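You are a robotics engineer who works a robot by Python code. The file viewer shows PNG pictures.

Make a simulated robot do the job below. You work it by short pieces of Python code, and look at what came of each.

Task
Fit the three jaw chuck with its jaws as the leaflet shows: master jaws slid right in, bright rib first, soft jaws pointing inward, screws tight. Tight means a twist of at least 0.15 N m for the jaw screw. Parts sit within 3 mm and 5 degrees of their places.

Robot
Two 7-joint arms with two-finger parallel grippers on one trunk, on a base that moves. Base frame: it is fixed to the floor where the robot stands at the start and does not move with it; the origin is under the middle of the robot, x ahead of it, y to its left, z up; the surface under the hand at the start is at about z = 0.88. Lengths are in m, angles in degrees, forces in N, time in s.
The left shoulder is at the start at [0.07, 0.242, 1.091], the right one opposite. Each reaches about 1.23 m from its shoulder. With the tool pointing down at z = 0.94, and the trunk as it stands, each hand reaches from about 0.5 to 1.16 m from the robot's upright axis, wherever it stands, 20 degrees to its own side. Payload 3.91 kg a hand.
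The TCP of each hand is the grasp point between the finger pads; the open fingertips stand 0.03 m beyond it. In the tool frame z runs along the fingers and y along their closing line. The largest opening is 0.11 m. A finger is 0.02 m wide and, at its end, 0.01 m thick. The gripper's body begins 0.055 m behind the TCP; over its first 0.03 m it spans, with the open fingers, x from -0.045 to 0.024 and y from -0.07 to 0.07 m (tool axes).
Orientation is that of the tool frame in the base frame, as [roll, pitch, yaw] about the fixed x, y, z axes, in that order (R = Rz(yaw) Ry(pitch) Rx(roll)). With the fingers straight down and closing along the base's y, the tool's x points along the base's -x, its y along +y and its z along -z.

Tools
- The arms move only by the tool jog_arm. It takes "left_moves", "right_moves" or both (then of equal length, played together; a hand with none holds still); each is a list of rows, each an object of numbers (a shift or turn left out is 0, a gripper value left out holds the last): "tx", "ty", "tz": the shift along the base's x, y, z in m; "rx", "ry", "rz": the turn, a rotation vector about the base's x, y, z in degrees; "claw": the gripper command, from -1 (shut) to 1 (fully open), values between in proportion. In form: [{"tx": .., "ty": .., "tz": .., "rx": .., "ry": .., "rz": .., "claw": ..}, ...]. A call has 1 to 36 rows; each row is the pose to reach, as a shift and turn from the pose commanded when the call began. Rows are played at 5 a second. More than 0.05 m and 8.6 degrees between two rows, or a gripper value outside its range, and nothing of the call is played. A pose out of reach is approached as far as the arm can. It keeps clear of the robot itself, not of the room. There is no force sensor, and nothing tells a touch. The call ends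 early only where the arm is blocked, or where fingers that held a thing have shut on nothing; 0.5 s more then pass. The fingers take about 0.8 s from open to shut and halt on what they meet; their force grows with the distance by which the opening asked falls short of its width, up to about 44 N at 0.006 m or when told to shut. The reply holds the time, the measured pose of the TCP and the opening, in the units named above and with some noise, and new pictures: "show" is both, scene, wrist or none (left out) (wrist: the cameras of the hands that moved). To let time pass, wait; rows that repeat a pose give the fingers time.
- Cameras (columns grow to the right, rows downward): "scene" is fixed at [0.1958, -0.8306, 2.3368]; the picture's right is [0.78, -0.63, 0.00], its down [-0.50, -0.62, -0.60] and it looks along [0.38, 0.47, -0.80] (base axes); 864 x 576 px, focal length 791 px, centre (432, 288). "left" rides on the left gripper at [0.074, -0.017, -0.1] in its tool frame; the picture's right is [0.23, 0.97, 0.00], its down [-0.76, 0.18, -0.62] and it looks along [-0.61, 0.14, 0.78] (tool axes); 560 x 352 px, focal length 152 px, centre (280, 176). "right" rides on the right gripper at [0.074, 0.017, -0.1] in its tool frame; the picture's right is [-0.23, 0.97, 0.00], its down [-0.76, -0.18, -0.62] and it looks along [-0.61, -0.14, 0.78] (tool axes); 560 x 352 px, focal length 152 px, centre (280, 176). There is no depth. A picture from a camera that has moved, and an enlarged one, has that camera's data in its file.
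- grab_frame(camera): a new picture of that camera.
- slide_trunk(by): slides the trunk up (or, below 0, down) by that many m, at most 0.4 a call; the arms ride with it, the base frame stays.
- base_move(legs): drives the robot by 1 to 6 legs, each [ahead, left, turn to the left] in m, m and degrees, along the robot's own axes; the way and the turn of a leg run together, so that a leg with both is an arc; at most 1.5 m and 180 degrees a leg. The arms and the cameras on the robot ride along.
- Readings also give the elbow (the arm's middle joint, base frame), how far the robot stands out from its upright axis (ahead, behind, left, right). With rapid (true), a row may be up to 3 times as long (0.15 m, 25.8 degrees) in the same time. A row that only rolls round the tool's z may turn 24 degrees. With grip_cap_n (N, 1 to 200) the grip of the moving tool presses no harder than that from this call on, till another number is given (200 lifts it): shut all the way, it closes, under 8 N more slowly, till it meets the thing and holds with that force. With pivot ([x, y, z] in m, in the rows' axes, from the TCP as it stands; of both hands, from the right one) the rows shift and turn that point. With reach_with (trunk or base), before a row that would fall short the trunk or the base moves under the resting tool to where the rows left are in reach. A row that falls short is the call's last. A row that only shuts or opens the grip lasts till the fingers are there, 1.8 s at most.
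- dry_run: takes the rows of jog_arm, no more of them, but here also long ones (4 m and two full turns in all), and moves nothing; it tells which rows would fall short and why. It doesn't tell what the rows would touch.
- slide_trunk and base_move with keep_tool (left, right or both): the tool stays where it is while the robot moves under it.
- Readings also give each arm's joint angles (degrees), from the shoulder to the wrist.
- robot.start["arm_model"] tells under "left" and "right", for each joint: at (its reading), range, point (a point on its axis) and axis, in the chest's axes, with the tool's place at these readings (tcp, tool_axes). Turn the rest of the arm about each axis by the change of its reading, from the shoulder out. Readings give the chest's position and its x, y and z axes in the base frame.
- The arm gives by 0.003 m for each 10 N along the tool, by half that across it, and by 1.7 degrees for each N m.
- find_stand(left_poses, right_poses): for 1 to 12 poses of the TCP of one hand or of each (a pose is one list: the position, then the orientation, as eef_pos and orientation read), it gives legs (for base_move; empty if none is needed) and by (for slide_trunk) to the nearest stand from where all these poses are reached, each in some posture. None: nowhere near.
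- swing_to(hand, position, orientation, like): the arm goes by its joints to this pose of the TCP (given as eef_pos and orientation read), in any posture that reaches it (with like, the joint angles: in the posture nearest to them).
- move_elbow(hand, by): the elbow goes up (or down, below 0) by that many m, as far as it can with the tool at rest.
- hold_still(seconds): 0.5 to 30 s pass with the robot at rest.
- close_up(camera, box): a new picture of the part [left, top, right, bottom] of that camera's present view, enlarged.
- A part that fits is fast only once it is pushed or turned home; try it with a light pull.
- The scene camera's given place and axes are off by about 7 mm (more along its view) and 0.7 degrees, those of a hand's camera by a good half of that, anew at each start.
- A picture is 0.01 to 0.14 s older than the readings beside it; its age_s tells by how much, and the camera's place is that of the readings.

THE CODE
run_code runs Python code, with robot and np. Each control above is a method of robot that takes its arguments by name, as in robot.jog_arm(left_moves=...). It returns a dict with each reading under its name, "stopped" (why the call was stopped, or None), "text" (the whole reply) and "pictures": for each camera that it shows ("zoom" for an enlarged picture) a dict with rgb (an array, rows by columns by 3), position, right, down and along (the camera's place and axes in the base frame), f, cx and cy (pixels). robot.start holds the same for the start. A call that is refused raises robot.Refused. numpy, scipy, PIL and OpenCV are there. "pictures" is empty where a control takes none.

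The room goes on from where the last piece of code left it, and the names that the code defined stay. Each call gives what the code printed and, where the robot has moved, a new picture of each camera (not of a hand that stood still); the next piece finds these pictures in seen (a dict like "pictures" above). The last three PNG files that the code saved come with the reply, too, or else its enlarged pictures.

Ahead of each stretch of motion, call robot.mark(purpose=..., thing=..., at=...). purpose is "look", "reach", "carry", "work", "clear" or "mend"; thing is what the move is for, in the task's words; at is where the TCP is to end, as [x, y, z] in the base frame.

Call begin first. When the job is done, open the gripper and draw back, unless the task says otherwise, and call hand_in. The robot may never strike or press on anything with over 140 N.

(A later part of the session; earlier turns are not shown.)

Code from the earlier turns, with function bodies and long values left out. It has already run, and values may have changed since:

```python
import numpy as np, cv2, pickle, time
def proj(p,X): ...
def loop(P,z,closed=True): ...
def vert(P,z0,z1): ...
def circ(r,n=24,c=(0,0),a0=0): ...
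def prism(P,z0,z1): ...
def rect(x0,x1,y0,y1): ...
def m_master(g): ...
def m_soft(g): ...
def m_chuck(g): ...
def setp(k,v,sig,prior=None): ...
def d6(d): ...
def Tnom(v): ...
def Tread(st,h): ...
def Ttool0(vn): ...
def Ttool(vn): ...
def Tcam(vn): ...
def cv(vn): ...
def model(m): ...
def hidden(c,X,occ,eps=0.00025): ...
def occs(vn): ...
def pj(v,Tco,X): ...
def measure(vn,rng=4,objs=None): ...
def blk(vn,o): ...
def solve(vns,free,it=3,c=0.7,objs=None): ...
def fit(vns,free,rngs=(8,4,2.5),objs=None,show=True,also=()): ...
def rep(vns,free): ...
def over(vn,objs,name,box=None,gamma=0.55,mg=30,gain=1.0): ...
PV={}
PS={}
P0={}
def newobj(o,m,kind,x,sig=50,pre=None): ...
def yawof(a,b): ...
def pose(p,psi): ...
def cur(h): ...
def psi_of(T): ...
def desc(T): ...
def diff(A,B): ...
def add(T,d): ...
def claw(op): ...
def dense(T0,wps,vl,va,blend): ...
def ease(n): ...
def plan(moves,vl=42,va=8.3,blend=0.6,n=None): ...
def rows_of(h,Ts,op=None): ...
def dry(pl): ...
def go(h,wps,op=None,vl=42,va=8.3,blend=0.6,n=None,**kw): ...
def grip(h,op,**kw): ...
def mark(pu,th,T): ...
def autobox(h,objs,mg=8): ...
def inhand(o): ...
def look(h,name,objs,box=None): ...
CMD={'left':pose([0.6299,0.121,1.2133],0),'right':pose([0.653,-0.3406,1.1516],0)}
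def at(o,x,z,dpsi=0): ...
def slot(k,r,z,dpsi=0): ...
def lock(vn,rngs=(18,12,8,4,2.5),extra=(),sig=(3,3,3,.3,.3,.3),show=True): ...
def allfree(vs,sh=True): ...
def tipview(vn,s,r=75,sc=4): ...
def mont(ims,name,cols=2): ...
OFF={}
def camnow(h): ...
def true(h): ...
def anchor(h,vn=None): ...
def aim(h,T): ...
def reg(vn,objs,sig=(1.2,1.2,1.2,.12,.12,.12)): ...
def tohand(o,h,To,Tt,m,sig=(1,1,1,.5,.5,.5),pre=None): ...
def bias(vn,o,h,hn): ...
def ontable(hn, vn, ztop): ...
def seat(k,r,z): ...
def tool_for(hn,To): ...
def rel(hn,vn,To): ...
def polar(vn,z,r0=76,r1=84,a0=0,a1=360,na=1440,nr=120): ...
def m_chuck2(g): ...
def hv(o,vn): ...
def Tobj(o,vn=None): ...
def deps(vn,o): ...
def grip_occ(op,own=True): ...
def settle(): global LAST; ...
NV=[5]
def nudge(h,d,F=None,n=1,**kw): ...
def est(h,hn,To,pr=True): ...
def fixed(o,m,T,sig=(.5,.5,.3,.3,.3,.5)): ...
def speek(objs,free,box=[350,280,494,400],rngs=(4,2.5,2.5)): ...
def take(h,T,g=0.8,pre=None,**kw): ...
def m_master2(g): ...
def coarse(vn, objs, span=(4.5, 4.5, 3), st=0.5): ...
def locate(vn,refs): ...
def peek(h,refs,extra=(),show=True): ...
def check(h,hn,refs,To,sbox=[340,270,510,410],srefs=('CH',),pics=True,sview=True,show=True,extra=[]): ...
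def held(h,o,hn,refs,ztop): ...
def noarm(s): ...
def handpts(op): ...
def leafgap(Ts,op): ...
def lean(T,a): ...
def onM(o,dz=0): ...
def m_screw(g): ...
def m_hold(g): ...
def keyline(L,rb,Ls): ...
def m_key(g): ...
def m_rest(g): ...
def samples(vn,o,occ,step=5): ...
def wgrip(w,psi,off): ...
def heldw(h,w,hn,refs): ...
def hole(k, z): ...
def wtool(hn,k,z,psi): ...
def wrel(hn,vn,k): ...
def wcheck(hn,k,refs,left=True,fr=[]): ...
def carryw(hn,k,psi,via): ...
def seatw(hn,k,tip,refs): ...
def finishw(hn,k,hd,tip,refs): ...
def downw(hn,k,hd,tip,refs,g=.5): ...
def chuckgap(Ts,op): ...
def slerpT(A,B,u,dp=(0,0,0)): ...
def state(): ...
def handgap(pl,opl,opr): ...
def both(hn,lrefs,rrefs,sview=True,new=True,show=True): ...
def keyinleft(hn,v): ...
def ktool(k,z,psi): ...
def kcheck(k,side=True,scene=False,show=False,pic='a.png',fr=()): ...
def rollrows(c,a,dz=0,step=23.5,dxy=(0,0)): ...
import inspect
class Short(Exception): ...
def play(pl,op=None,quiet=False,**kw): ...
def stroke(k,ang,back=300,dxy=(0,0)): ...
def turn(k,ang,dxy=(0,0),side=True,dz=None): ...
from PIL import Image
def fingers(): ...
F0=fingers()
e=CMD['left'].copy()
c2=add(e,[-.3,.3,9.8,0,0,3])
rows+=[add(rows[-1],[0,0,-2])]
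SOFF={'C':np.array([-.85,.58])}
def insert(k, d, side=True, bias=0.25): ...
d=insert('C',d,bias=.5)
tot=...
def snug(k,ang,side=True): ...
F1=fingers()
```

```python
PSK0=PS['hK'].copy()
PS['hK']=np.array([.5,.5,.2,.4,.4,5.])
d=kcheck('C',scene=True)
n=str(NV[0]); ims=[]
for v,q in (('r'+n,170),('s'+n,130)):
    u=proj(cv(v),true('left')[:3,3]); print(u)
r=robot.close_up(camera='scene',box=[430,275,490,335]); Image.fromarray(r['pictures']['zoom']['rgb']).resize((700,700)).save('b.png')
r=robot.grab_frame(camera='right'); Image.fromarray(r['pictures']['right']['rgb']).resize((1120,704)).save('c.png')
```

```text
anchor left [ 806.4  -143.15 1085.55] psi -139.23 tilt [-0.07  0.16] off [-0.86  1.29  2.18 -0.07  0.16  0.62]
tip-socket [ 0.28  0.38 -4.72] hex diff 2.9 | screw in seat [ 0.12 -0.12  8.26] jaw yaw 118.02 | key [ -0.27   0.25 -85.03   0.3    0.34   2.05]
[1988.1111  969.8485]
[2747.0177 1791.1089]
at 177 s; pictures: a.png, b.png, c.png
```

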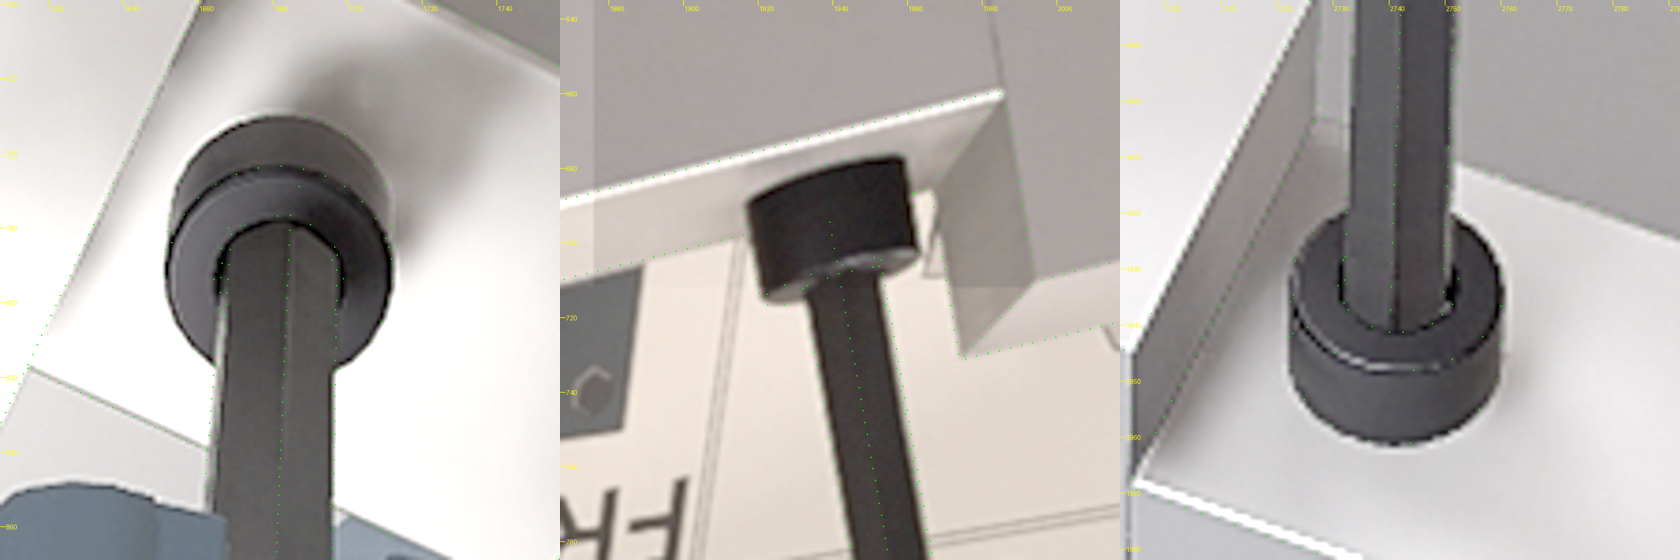

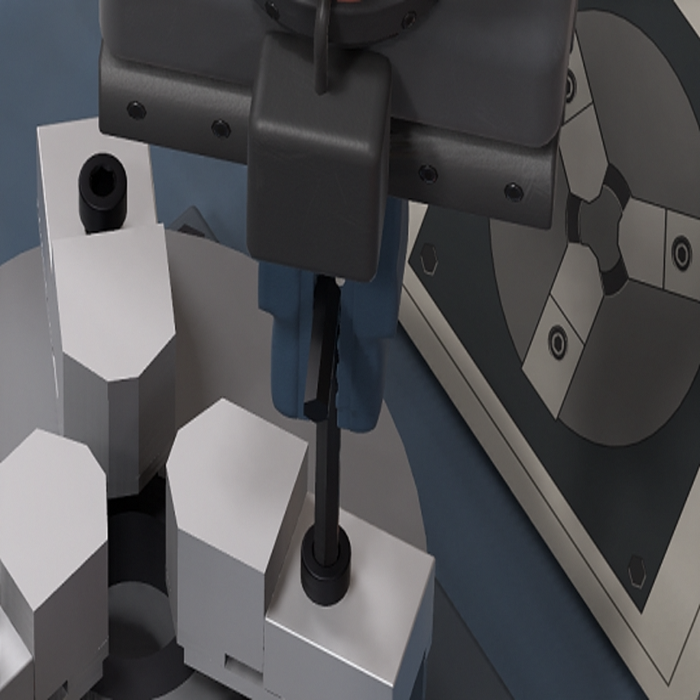

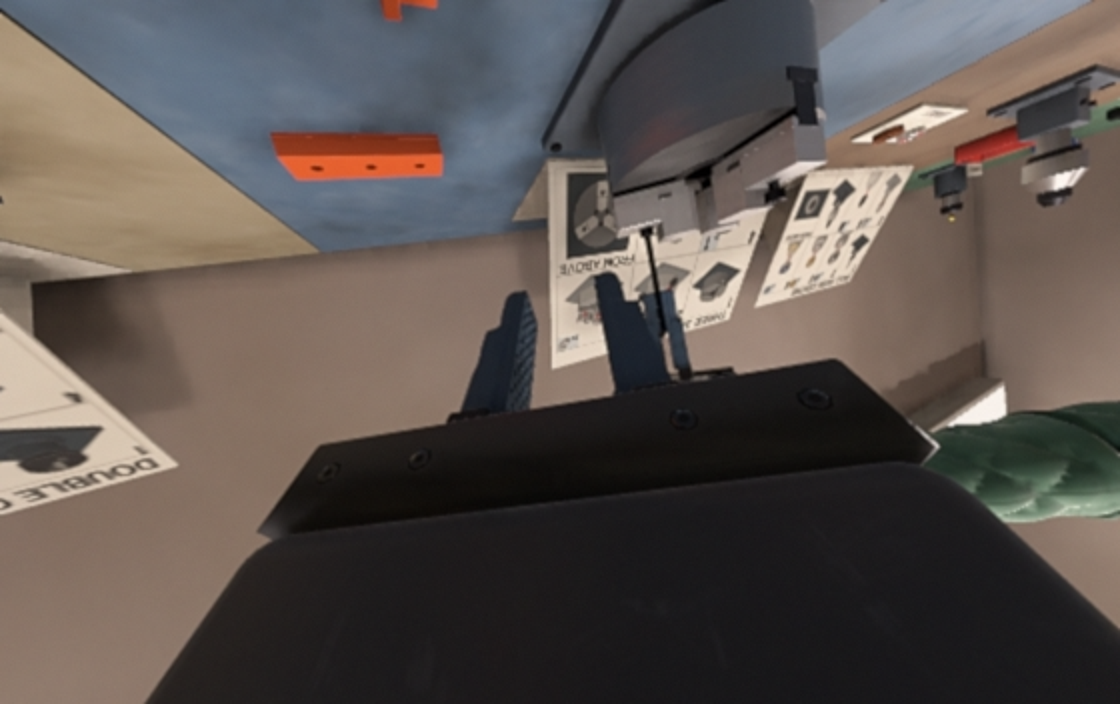

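```python
print(snug('C',5))
```

```text
t=177.6 left n=3 [ 806.85 -141.28 1086.43] psi -143.63 tilt [-0.12  0.51] err [-0.42  3.15  3.06 -0.11  0.51  1.22] open 5.4 q [112.8, 11.0, -100.8, 80.4, -66.8, 87.6, 103.2]
anchor left [ 806.8  -142.85 1085.59] psi -143.77 tilt [-0.17  0.44] off [-0.47  1.58  2.22 -0.17  0.44  1.08]
tip-socket [ 0.17  0.17 -4.68] hex diff 4.0 | screw in seat [ 0.14 -0.09  8.28] jaw yaw 118.02 | key [  0.02   0.44 -85.01   0.44   0.24   2.68]
(5.4, np.float64(1.0792285383927507))
at 178 s; pictures: scene, left, a.png
```

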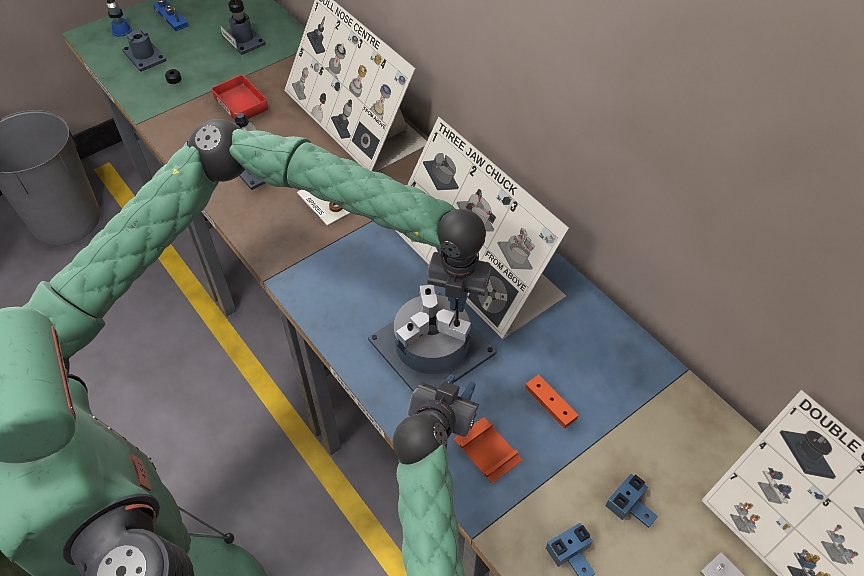

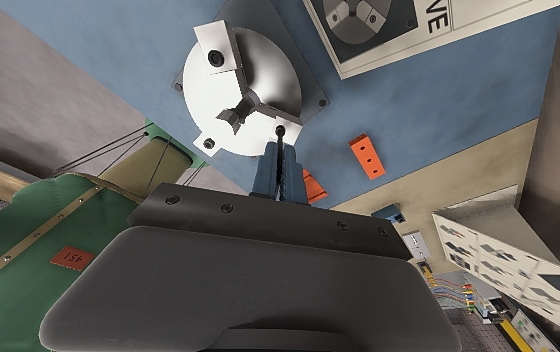

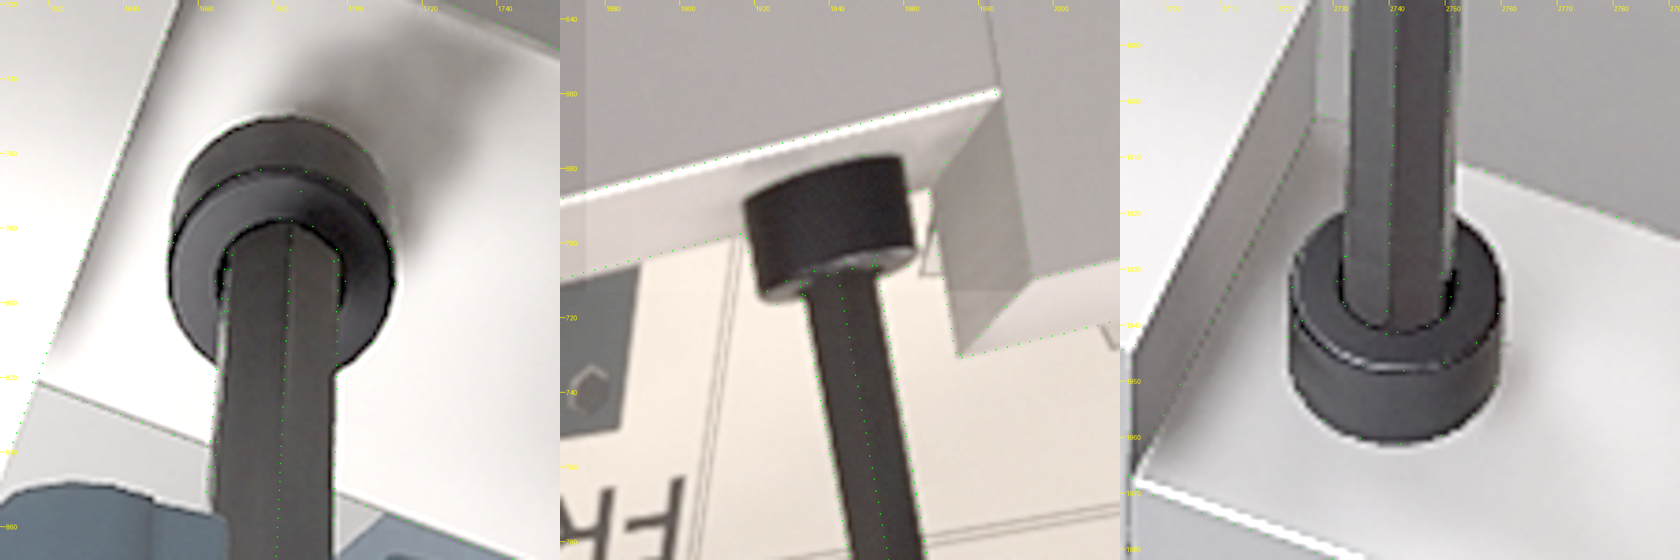

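```python
print(PV['shS'], PV['WA'], PV['WB'])
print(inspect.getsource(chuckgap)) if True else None
e=CMD['left'].copy()
OFFSAVE=OFF['left'].copy()
for psi in (268.3,272,276,282):
    Ta=pose([0,0,0],psi); Ta[:3,3]=Tobj('WA')[:3,3]+[0,0,.085+.008]
    ws=[add(e,[0,0,1,0,0,5]),add(e,[0,0,30,0,0,6]),add(Ta,[0,0,10]),Ta]
    print(psi,robot.dry_run(left_moves=rows_of('left',ws,None))['text'][:300])
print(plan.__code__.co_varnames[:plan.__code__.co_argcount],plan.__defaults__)
```

```text
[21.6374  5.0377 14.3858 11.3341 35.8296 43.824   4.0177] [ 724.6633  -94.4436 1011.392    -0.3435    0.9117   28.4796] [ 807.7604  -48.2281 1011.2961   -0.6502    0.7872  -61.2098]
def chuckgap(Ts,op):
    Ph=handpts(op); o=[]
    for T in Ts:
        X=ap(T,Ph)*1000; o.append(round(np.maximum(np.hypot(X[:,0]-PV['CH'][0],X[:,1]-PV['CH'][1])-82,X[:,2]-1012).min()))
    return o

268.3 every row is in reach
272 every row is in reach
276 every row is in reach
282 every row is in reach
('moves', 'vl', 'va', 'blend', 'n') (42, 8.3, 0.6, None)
at 178 s; pictures: scene
```

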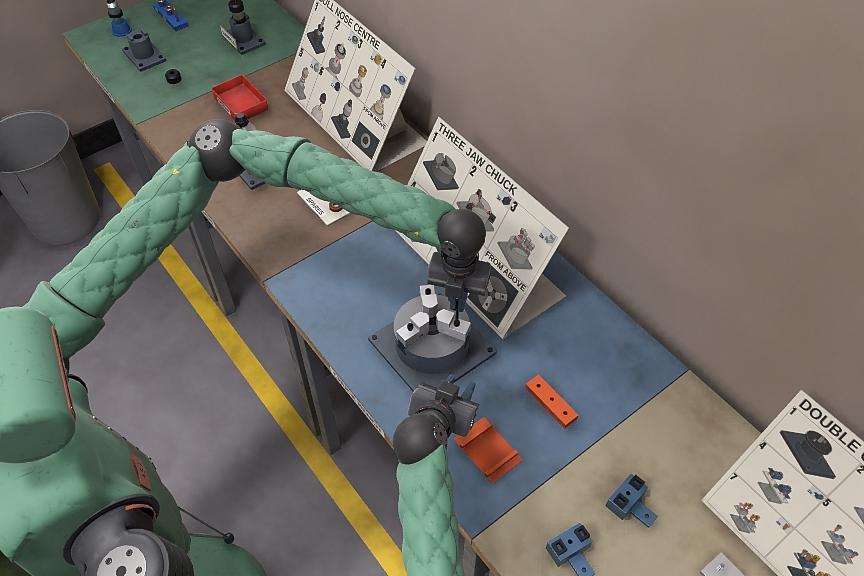

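```python
for k in 'AB':
    Ts=[]
    for psi in range(-70,280,20):
        T=pose([0,0,0],psi); T[:3,3]=Tobj('W'+k)[:3,3]+[0,0,.075]; Ts.append(T)
    g=handgap({'left':Ts,'right':[CMD['right']]*len(Ts)},.006,.03); print(k,min(g),min(leafgap(Ts,.006)[0]))
    assert min(g)>25
e=CMD['left'].copy()
Ta=pose([0,0,0],268.2); Ta[:3,3]=Tobj('WA')[:3,3]+[.0008,-.0006,.08506+.007-.001]
e1=add(e,[0,0,1.2,0,0,5]); e2=add(e,[0,0,8,0,0,6.5])
CMD['left']=e2; pl=plan({'left':[add(e2,[-3,2,18,0,0,6]),add(Ta,[6,-4,7,0,0,-4]),Ta]},vl=26,va=8.0); CMD['left']=e
rows=[e1,e2]+pl['left']
for T in rows: print(desc(T),round(T[2,3]*1000-85,1))
assert all(T[2,3]*1000-85>1018 or np.hypot(*(T[:2,3]-e[:2,3]))<.006 or np.hypot(*(T[:2,3]-Ta[:2,3]))<.008 for T in rows)
mark('carry','hex key',Ta); r=play({'left':rows}); print(r["left joints allow a turn about the tool's z of"])
d=kcheck('A',scene=True)
```

```text
A 93 217
B 169 145
[ 807.27 -144.44 1084.57] psi -139.85 tilt [0. 0.] 999.6
[ 807.27 -144.44 1091.37] psi -138.35 tilt [0. 0.] 1006.4
[ 805.81 -143.47 1100.1 ] psi -135.44 tilt [0. 0.] 1015.1
[ 798.35 -138.92 1108.4 ] psi -129.62 tilt [0. 0.] 1023.4
[ 784.35 -130.56 1109.39] psi -122.35 tilt [0. 0.] 1024.4
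[ 769.86 -121.93 1109.41] psi -115.07 tilt [0. 0.] 1024.4
[ 755.37 -113.29 1109.43] psi -107.80 tilt [0. 0.] 1024.4
[ 740.89 -104.66 1109.43] psi -100.53 tilt [0. 0.] 1024.4
[ 730.01  -98.02 1106.91] psi -94.71 tilt [0. 0.] 1021.9
[ 725.46  -95.04 1102.45] psi -91.80 tilt [0. 0.] 1017.5
t=180.0 left n=10 [ 723.4   -92.7  1104.17] psi -91.58 tilt [-0.04  0.03] err [-2.06  2.34  1.72 -0.04  0.03  0.22] open 5.2 q [121.6, 17.6, -106.6, 95.6, -60.8, 81.6, 159.8]
[340.0, -40.0]
anchor left [ 724.82  -94.11 1103.68] psi -91.82 tilt [ 0.01 -0.06] off [-0.64  0.93  1.22  0.01 -0.06 -0.02]
tip-socket [0.5  0.04 7.36] hex diff 1.1 | screw in seat [ 0.06  0.28 14.31] jaw yaw -0.11 | key [  0.24   0.25 -85.03   0.27  -0.09   1.41]
at 180 s; pictures: scene, left, a.png
```

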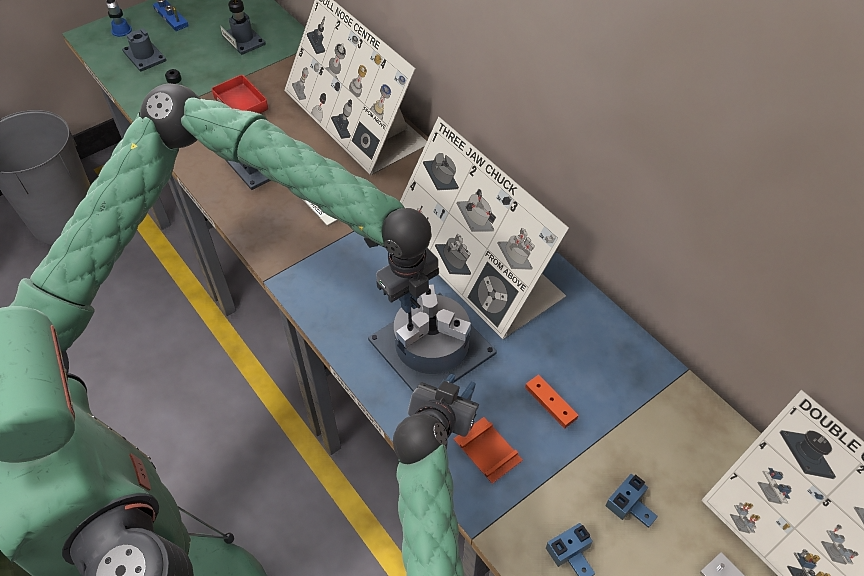

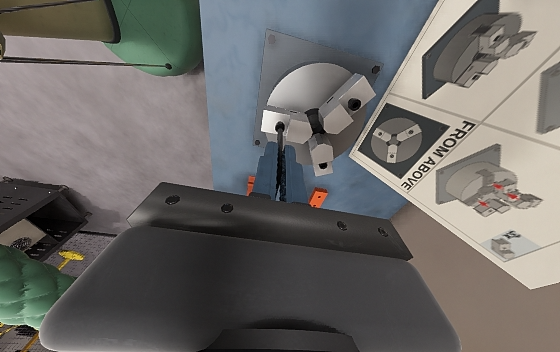

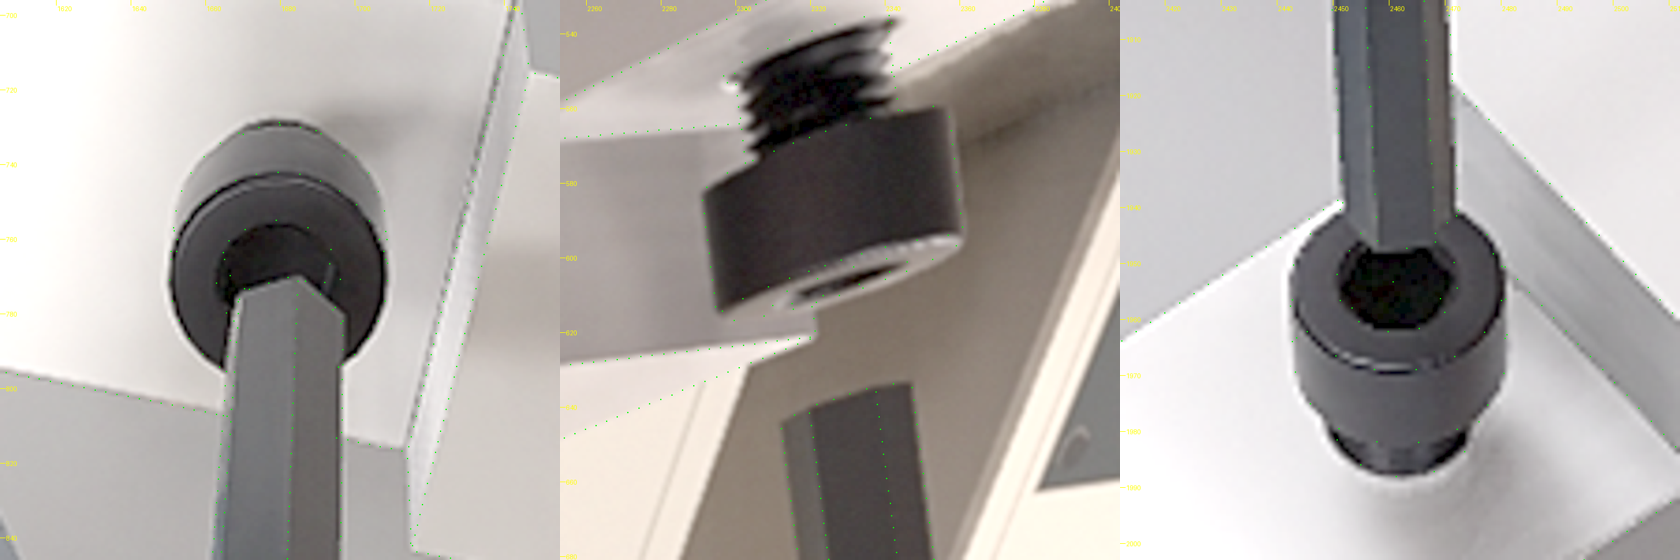

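```python
c=CMD['left'].copy(); dz=-(d[2]-1.6)
mark('work','jaw screw',add(c,[0,0,-12]))
play({'left':[add(c,[-.25*u,0.1*u,dz*u,0,0,-1*u]) for u in (.6,1)]}); K1=PV['hK'].copy()
d=kcheck('A',scene=True)
```

```text
t=180.6 left n=2 [ 724.11  -91.66 1098.92] psi -92.23 tilt [0.05 0.04] err [-1.1   3.28  2.22  0.05  0.04  0.57] open 5.2 q [121.3, 17.7, -106.7, 95.8, -61.1, 81.5, 159.2]
anchor left [ 724.57  -93.21 1098.71] psi -92.49 tilt [0.11 0.06] off [-0.64  1.74  2.01  0.11  0.06  0.31]
tip-socket [0.04 1.07 2.37] hex diff 0.3 | screw in seat [ 0.07  0.27 14.32] jaw yaw -0.13 | key [  0.29   0.23 -85.04   0.25  -0.08   1.32]
at 181 s; pictures: scene, left, a.png
```

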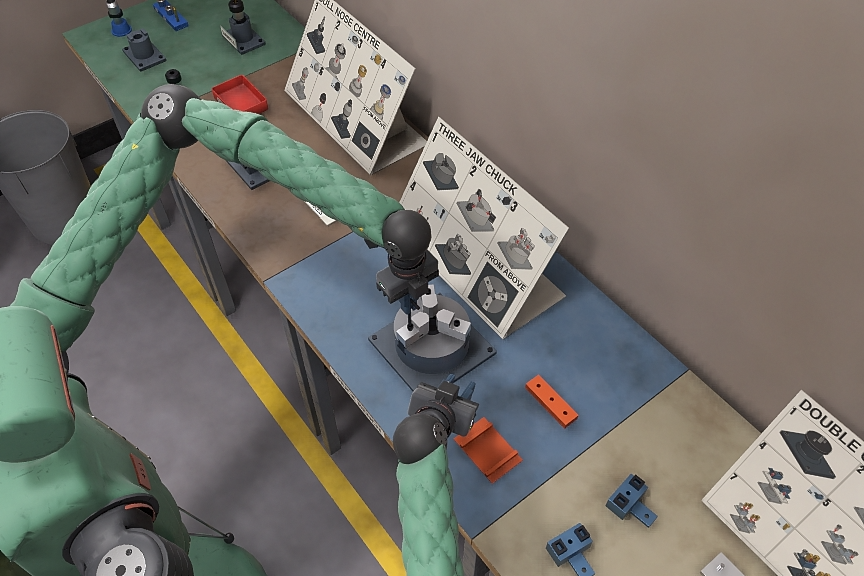

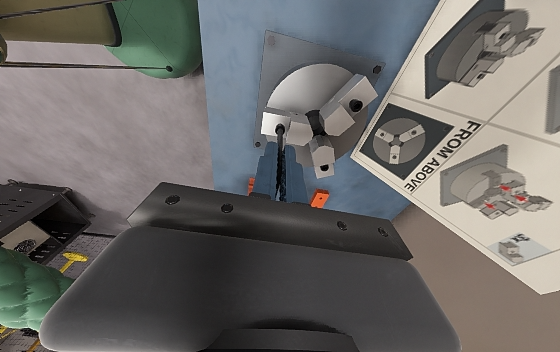

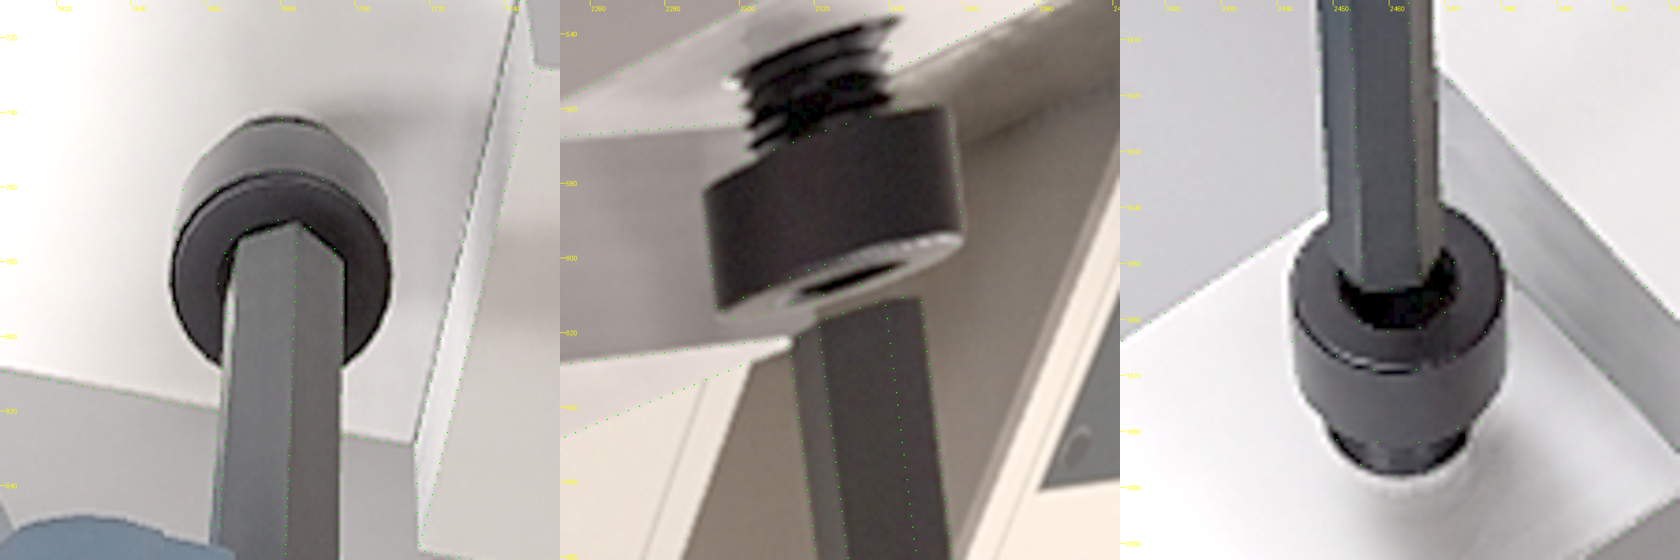

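```python
P0['hK']=(K1+PV['hK'])/2; PS['hK']=np.array([.12,.1,.1,.1,.1,.5])
SOFF['A']=np.array([-.7,1.2])
d=insert('A',d,bias=.2)
```

```text
insert shift [ 0.02 -0.61]
t=181.5 left n=3 [ 724.45  -93.   1092.16] psi -92.39 tilt [0.08 0.33] err [-0.97  2.56  3.13  0.08  0.33  0.41] open 5.2 q [120.9, 17.5, -107.0, 95.9, -61.4, 81.1, 159.3]
anchor left [ 724.9   -94.47 1091.63] psi -92.56 tilt [0.21 0.18] off [-0.53  1.09  2.6   0.21  0.18  0.24]
tip-socket [ 0.08 -0.02 -4.71] hex diff 0.3 | screw in seat [ 0.11  0.26 14.31] jaw yaw -0.12 | key [  0.27   0.18 -85.04   0.24  -0.05   1.33]
at 181 s; pictures: scene, left, a.png
```

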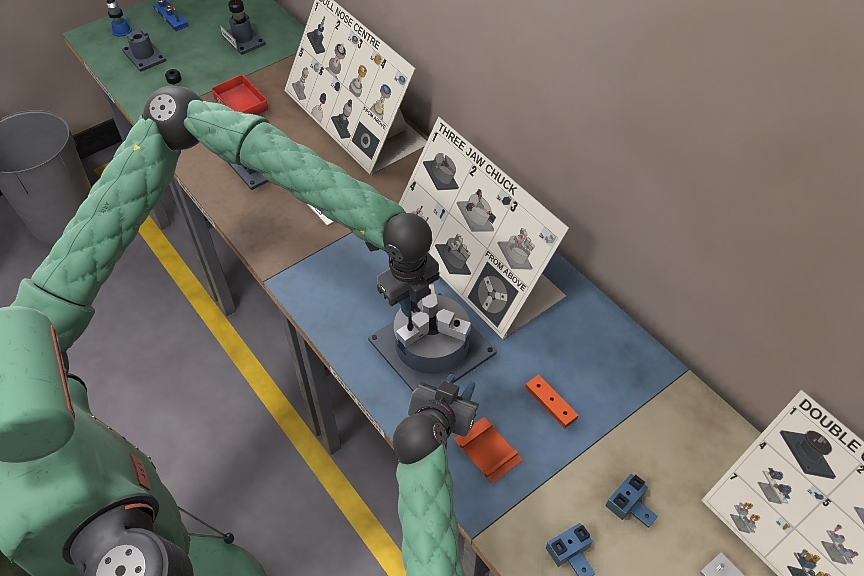

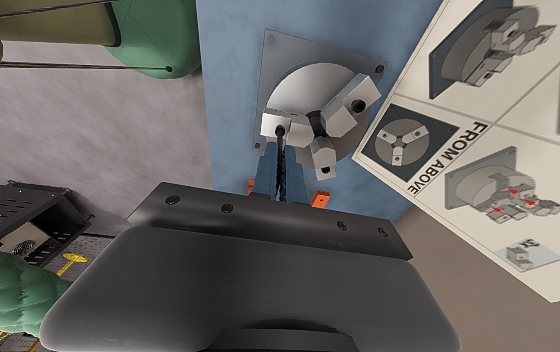

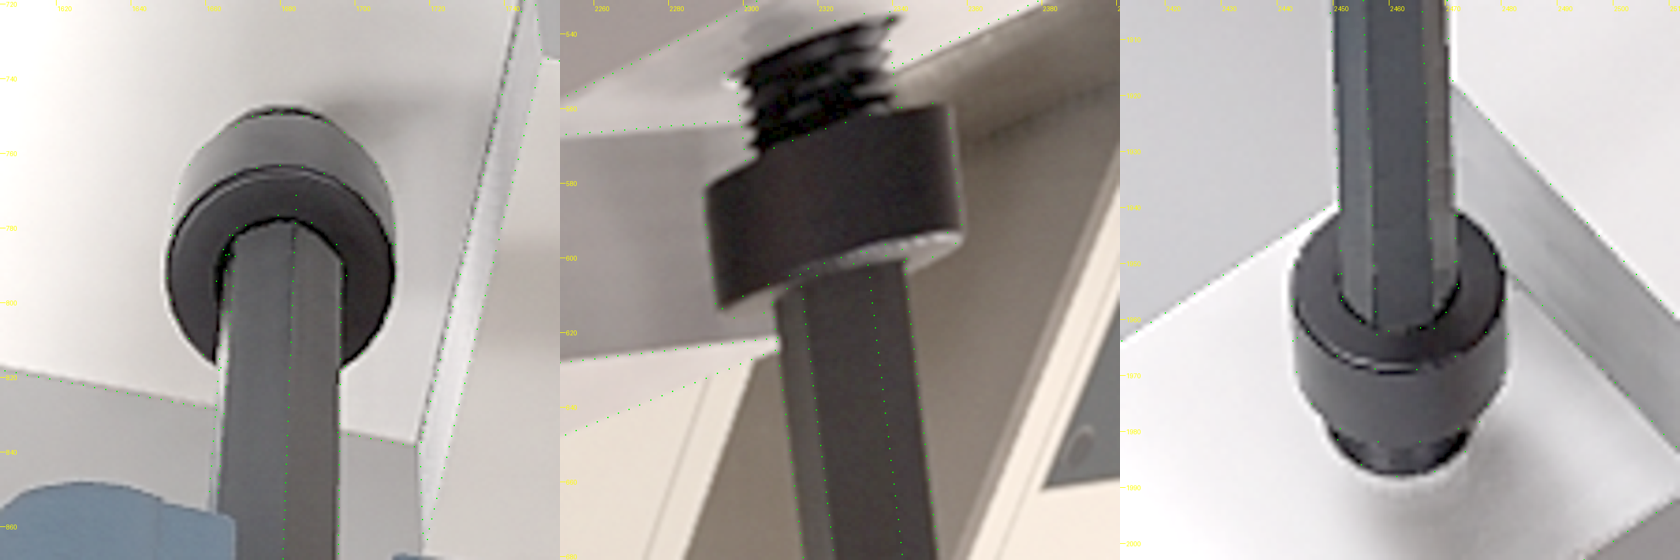

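```python
_rr0=rollrows
def rollrows(c,a,dz=0,step=23.5,dxy=(0,0)):
    t=inhand('hK')[:3,3]; out=[]
    for T in _rr0(c,a,dz,step,dxy):
        T=T.copy(); T[:2,3]+=(c[:3,:3]@t-T[:3,:3]@t)[:2]; out.append(T)
    return out
c=CMD['left'].copy(); print(inhand('hK')[:3,3]*1000)
for a in (325,332,338): print(a,robot.dry_run(left_moves=rows_of('left',rollrows(c,-a,-1),None))['text'][:200])
assert 'every row' in robot.dry_run(left_moves=rows_of('left',rollrows(c,-332,-1),None))['text']
d=stroke('A',325)
```

```text
[-0.2704  0.1762 85.0448]
325 every row is in reach
332 every row is in reach
338 every row is in reach
t=188.3 left n=32 [ 723.91  -92.88 1095.98] psi -114.48 tilt [0.02 0.33] err [-1.64  2.62  1.09  0.02  0.33  0.32] open 5.2 q [123.9, 16.7, -110.3, 95.6, -58.3, 78.9, 135.5]
anchor left [ 725.58  -94.18 1096.08] psi -114.65 tilt [0.09 0.31] off [0.03 1.32 1.18 0.09 0.31 0.15]
tip-socket [0.41 0.12 0.79] hex diff 0.0 | screw in seat [ 0.08  0.21 13.24] jaw yaw -1.24 | key [  0.28   0.1  -85.07   0.21  -0.08   1.13]
at 188 s; pictures: scene, left, a.png
```

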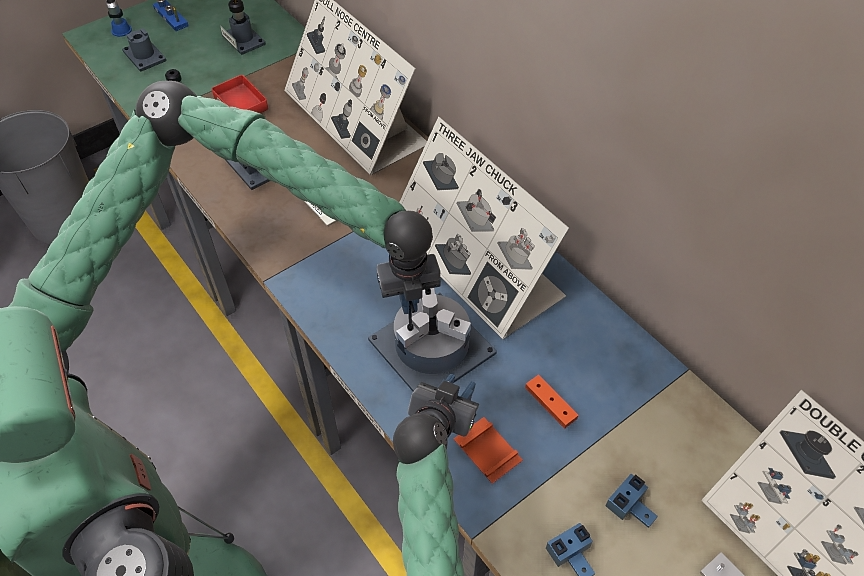

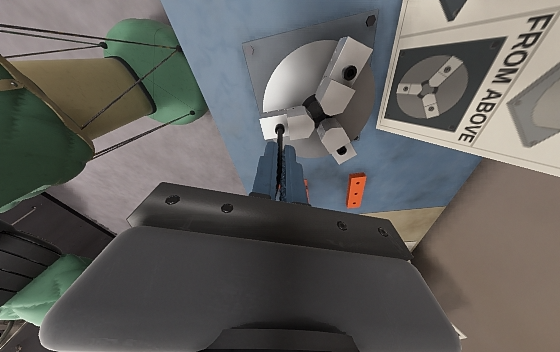

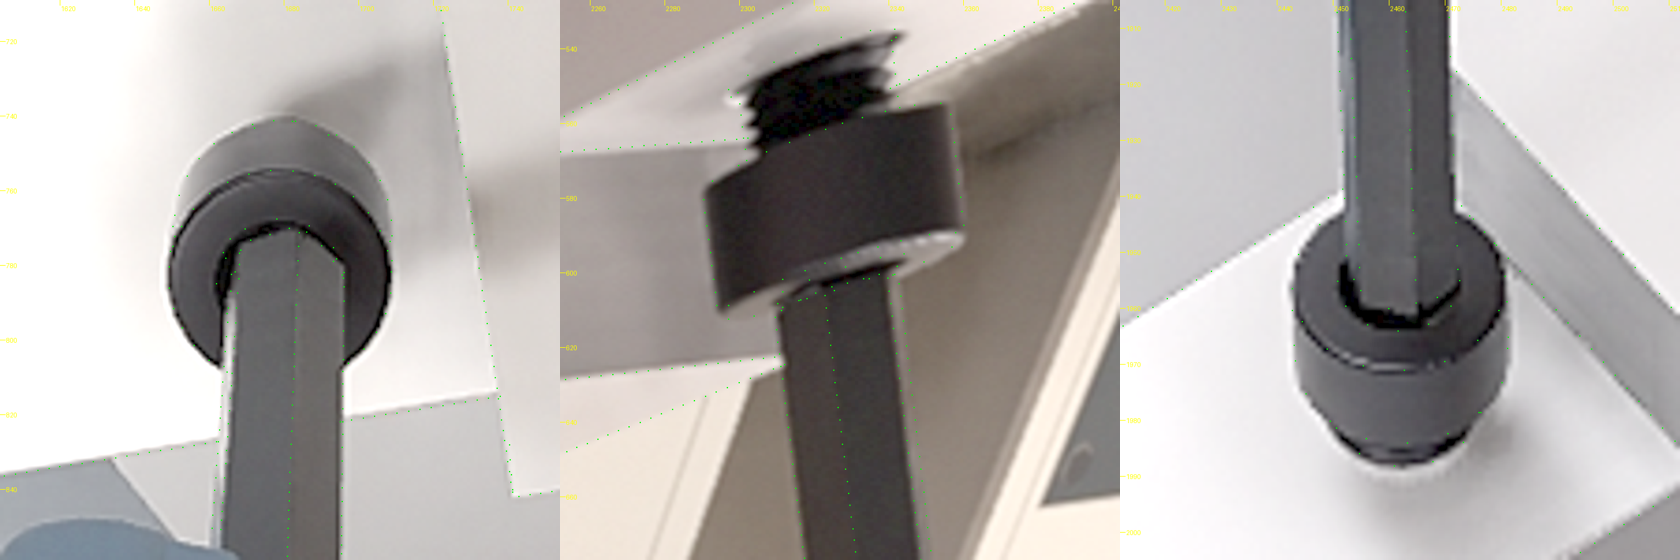

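```python
TOT={'A':322,'B':0}
def stroke(k,ang,back=300,side=True):
    c=CMD['left'].copy(); rows=rollrows(c,-ang,-ang/360*1.25); e=rows[-1]; x=max(0,OFF['left'][2]-1.7)
    c2=add(e,[0,0,9+x,0,0,3]); rows+=[add(e,[0,0,4.5+x/2,0,0,2.5]),c2]+rollrows(c2,back,0)
    rows+=[add(rows[-1],[0,0,-2])]
    mark('work','jaw screw',rows[-1])
    play({'left':rows}); PV['W'+k][5]-=ang-3; PV['W'+k][2]-=(ang-3)/360*1.25; TOT[k]+=ang-3
    return kcheck(k,side=side,scene=True)
SOFF['A']=np.array([-.45,1.2])
for i in range(2):
    d=insert('A',d,bias=.15); d=stroke('A',304 if i==0 else 303)
print(TOT)
```

```text
insert shift [-0.01 -0.02]
t=189.3 left n=3 [ 723.78  -93.28 1090.85] psi -114.55 tilt [0.01 0.38] err [-1.91  2.24  2.04  0.01  0.38  0.25] open 5.2 q [123.6, 16.7, -110.4, 95.9, -58.6, 78.5, 135.6]
anchor left [ 725.06  -94.36 1090.57] psi -114.77 tilt [0.12 0.25] off [-0.63  1.16  1.77  0.12  0.25  0.03]
tip-socket [-0.    0.02 -4.73] hex diff -0.2 | screw in seat [ 0.1   0.23 13.25] jaw yaw -1.23 | key [  0.23   0.11 -85.08   0.2   -0.07   1.01]
t=195.7 left n=31 [ 724.32  -93.42 1096.26] psi -115.54 tilt [-0.03  0.29] err [-1.39  2.09  1.44 -0.03  0.29  0.26] open 5.2 q [123.8, 16.6, -110.1, 95.6, -58.4, 78.9, 134.5]
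anchor left [ 724.96  -95.35 1096.25] psi -115.86 tilt [-0.01  0.1 ] off [-0.74  0.16  1.43 -0.01  0.1  -0.06]
tip-socket [ 0.22 -1.12  1.89] hex diff -0.4 | screw in seat [-0.04  0.16 12.29] jaw yaw -1.51 | key [  0.27   0.08 -85.1    0.19  -0.07   0.9 ]
insert shift [-0.47  0.24]
t=196.5 left n=3 [ 722.01  -93.14 1094.83] psi -115.52 tilt [-0.1   0.08] err [-3.38  2.13  7.2  -0.1   0.08  0.28] open 5.2 q [123.7, 16.8, -110.2, 96.0, -58.7, 78.5, 134.8]
anchor left [ 723.28  -94.47 1094.32] psi -115.74 tilt [-0.03 -0.03] off [-2.11  0.8   6.69 -0.03 -0.03  0.06]
tip-socket [-1.26 -0.3   0.06] hex diff -0.4 | screw in seat [-0.06  0.16 12.21] jaw yaw -1.54 | key [  0.29   0.08 -85.08   0.17  -0.05   0.87]
Traceback (most recent call last):
  File "code112", line 11, in <module>
    d=insert('A',d,bias=.15); d=stroke('A',304 if i==0 else 303)
  File "code101", line 10, in insert
    d=kcheck(k,side=side,scene=True); assert d[2]<-4, 'not in'
                                             ^^^^^^^
AssertionError: not in
at 197 s; pictures: scene, a.png
```

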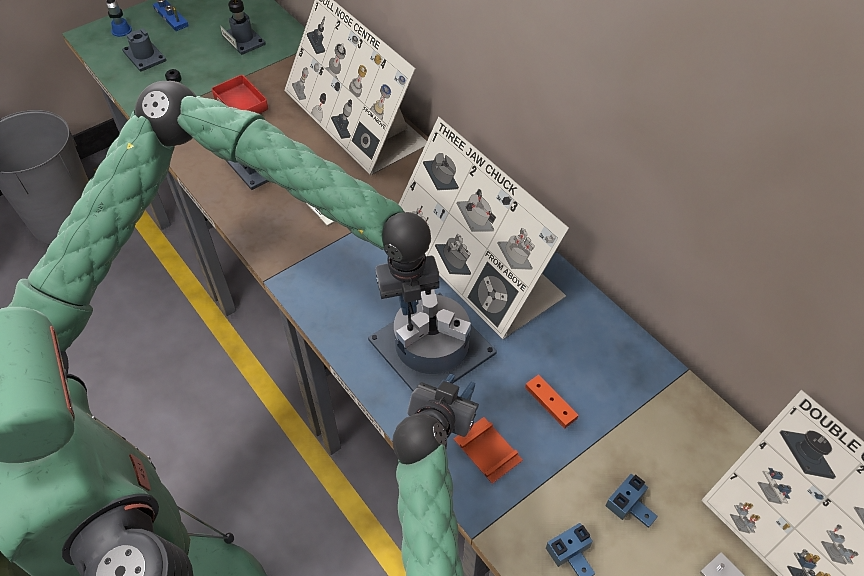

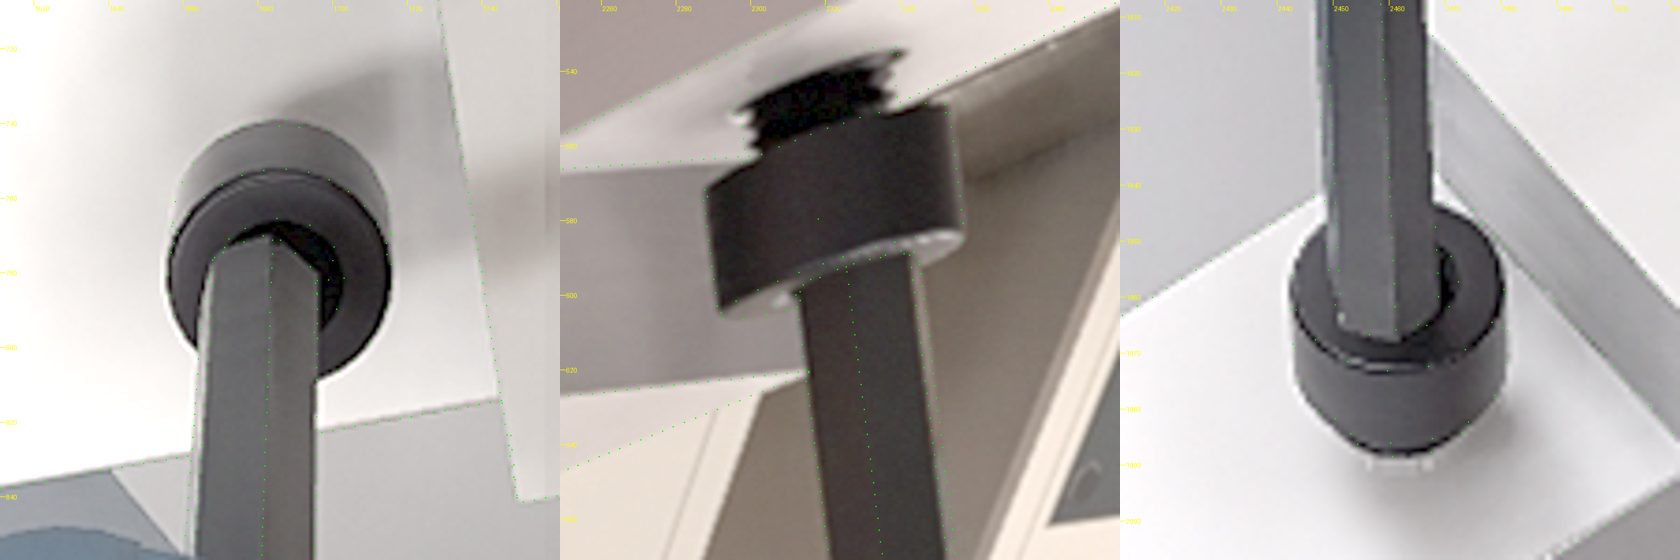

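```python
c=CMD['left'].copy(); rows=[add(c,[.3,.05,4]),add(c,[.65,.1,6.0])]
mark('mend','jaw screw',rows[-1]); play({'left':rows}); d=kcheck('A',scene=True)
```

```text
t=197.2 left n=2 [ 723.88  -93.47 1094.95] psi -115.46 tilt [0.04 0.5 ] err [-2.16  1.7   1.31  0.04  0.5   0.34] open 5.2 q [124.2, 16.5, -110.8, 95.6, -57.9, 78.4, 134.2]
anchor left [ 724.42  -94.92 1094.36] psi -115.73 tilt [0.1  0.31] off [-1.62  0.25  0.73  0.1   0.31  0.07]
tip-socket [-0.66 -0.5   0.06] hex diff -0.2 | screw in seat [-0.03  0.14 12.25] jaw yaw -1.5 | key [  0.26   0.07 -85.08   0.19  -0.07   0.96]
at 197 s; pictures: scene, a.png
```

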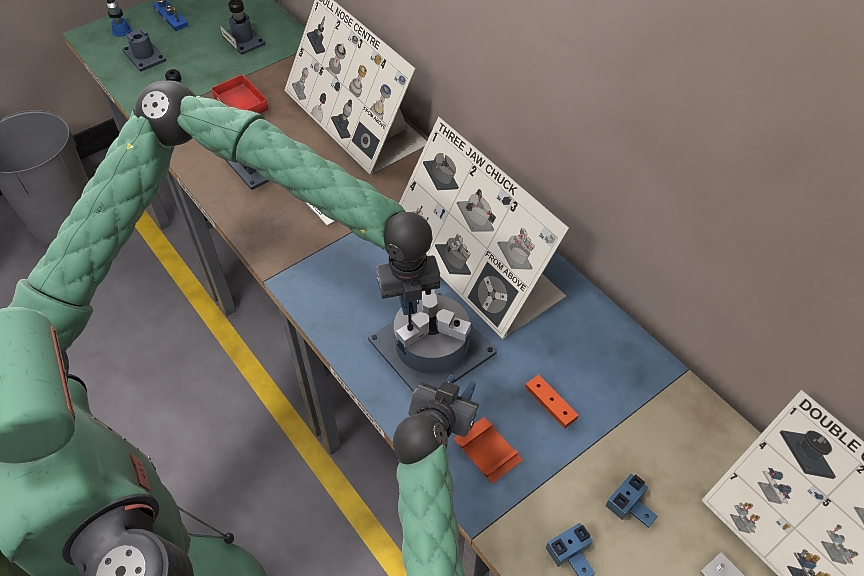

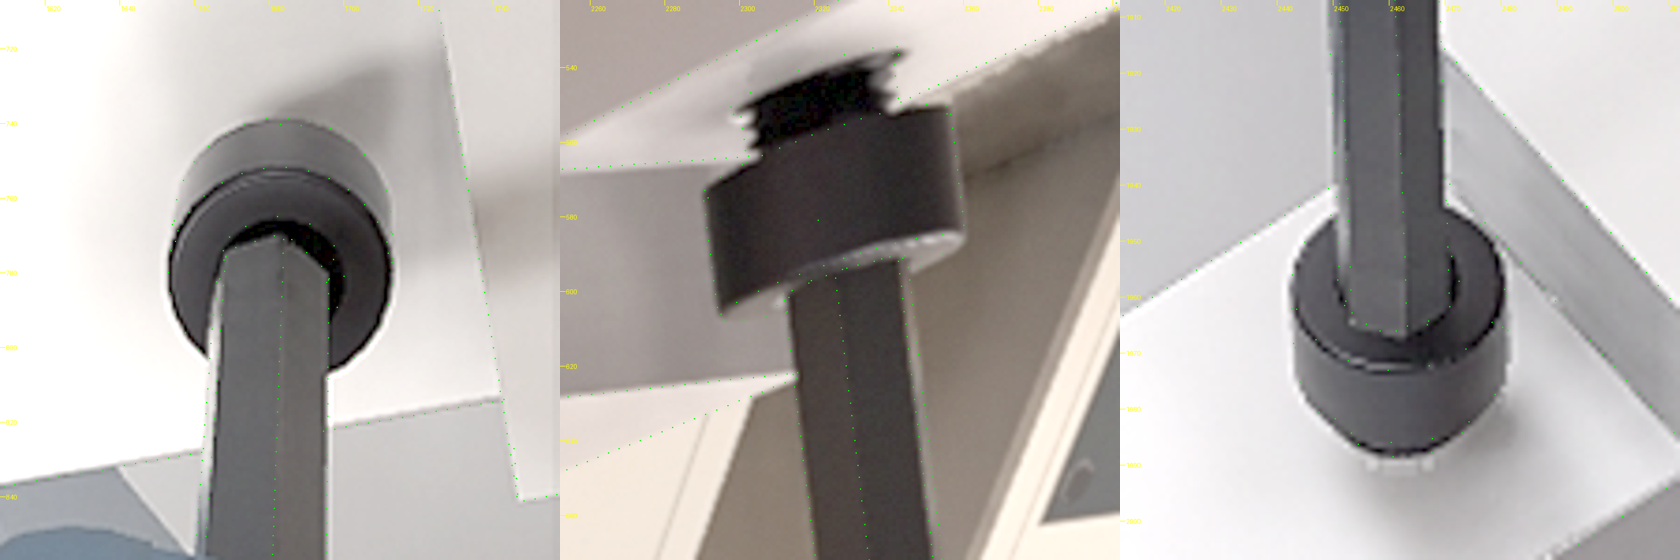

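```python
c=CMD['left'].copy(); rows=[add(c,[.5,.3,0]),add(c,[.5,.3,-1.5]),add(c,[.3,.15,-3.8]),add(c,[0,0,-5.9])]
play({'left':rows}); d=kcheck('A',scene=True)
```

```text
t=198.3 left n=4 [ 723.3   -92.12 1089.94] psi -115.50 tilt [-0.01  0.22] err [-2.74  3.06  2.21 -0.01  0.22  0.3 ] open 5.2 q [124.0, 16.5, -111.0, 95.9, -58.3, 78.0, 134.4]
anchor left [ 724.95  -94.42 1089.49] psi -115.77 tilt [0.07 0.18] off [-1.09  0.75  1.76  0.07  0.18  0.03]
tip-socket [ 0.04 -0.   -4.81] hex diff -0.2 | screw in seat [-0.02  0.15 12.26] jaw yaw -1.47 | key [  0.21   0.04 -85.06   0.19  -0.08   1.01]
at 198 s; pictures: scene, left, a.png
```

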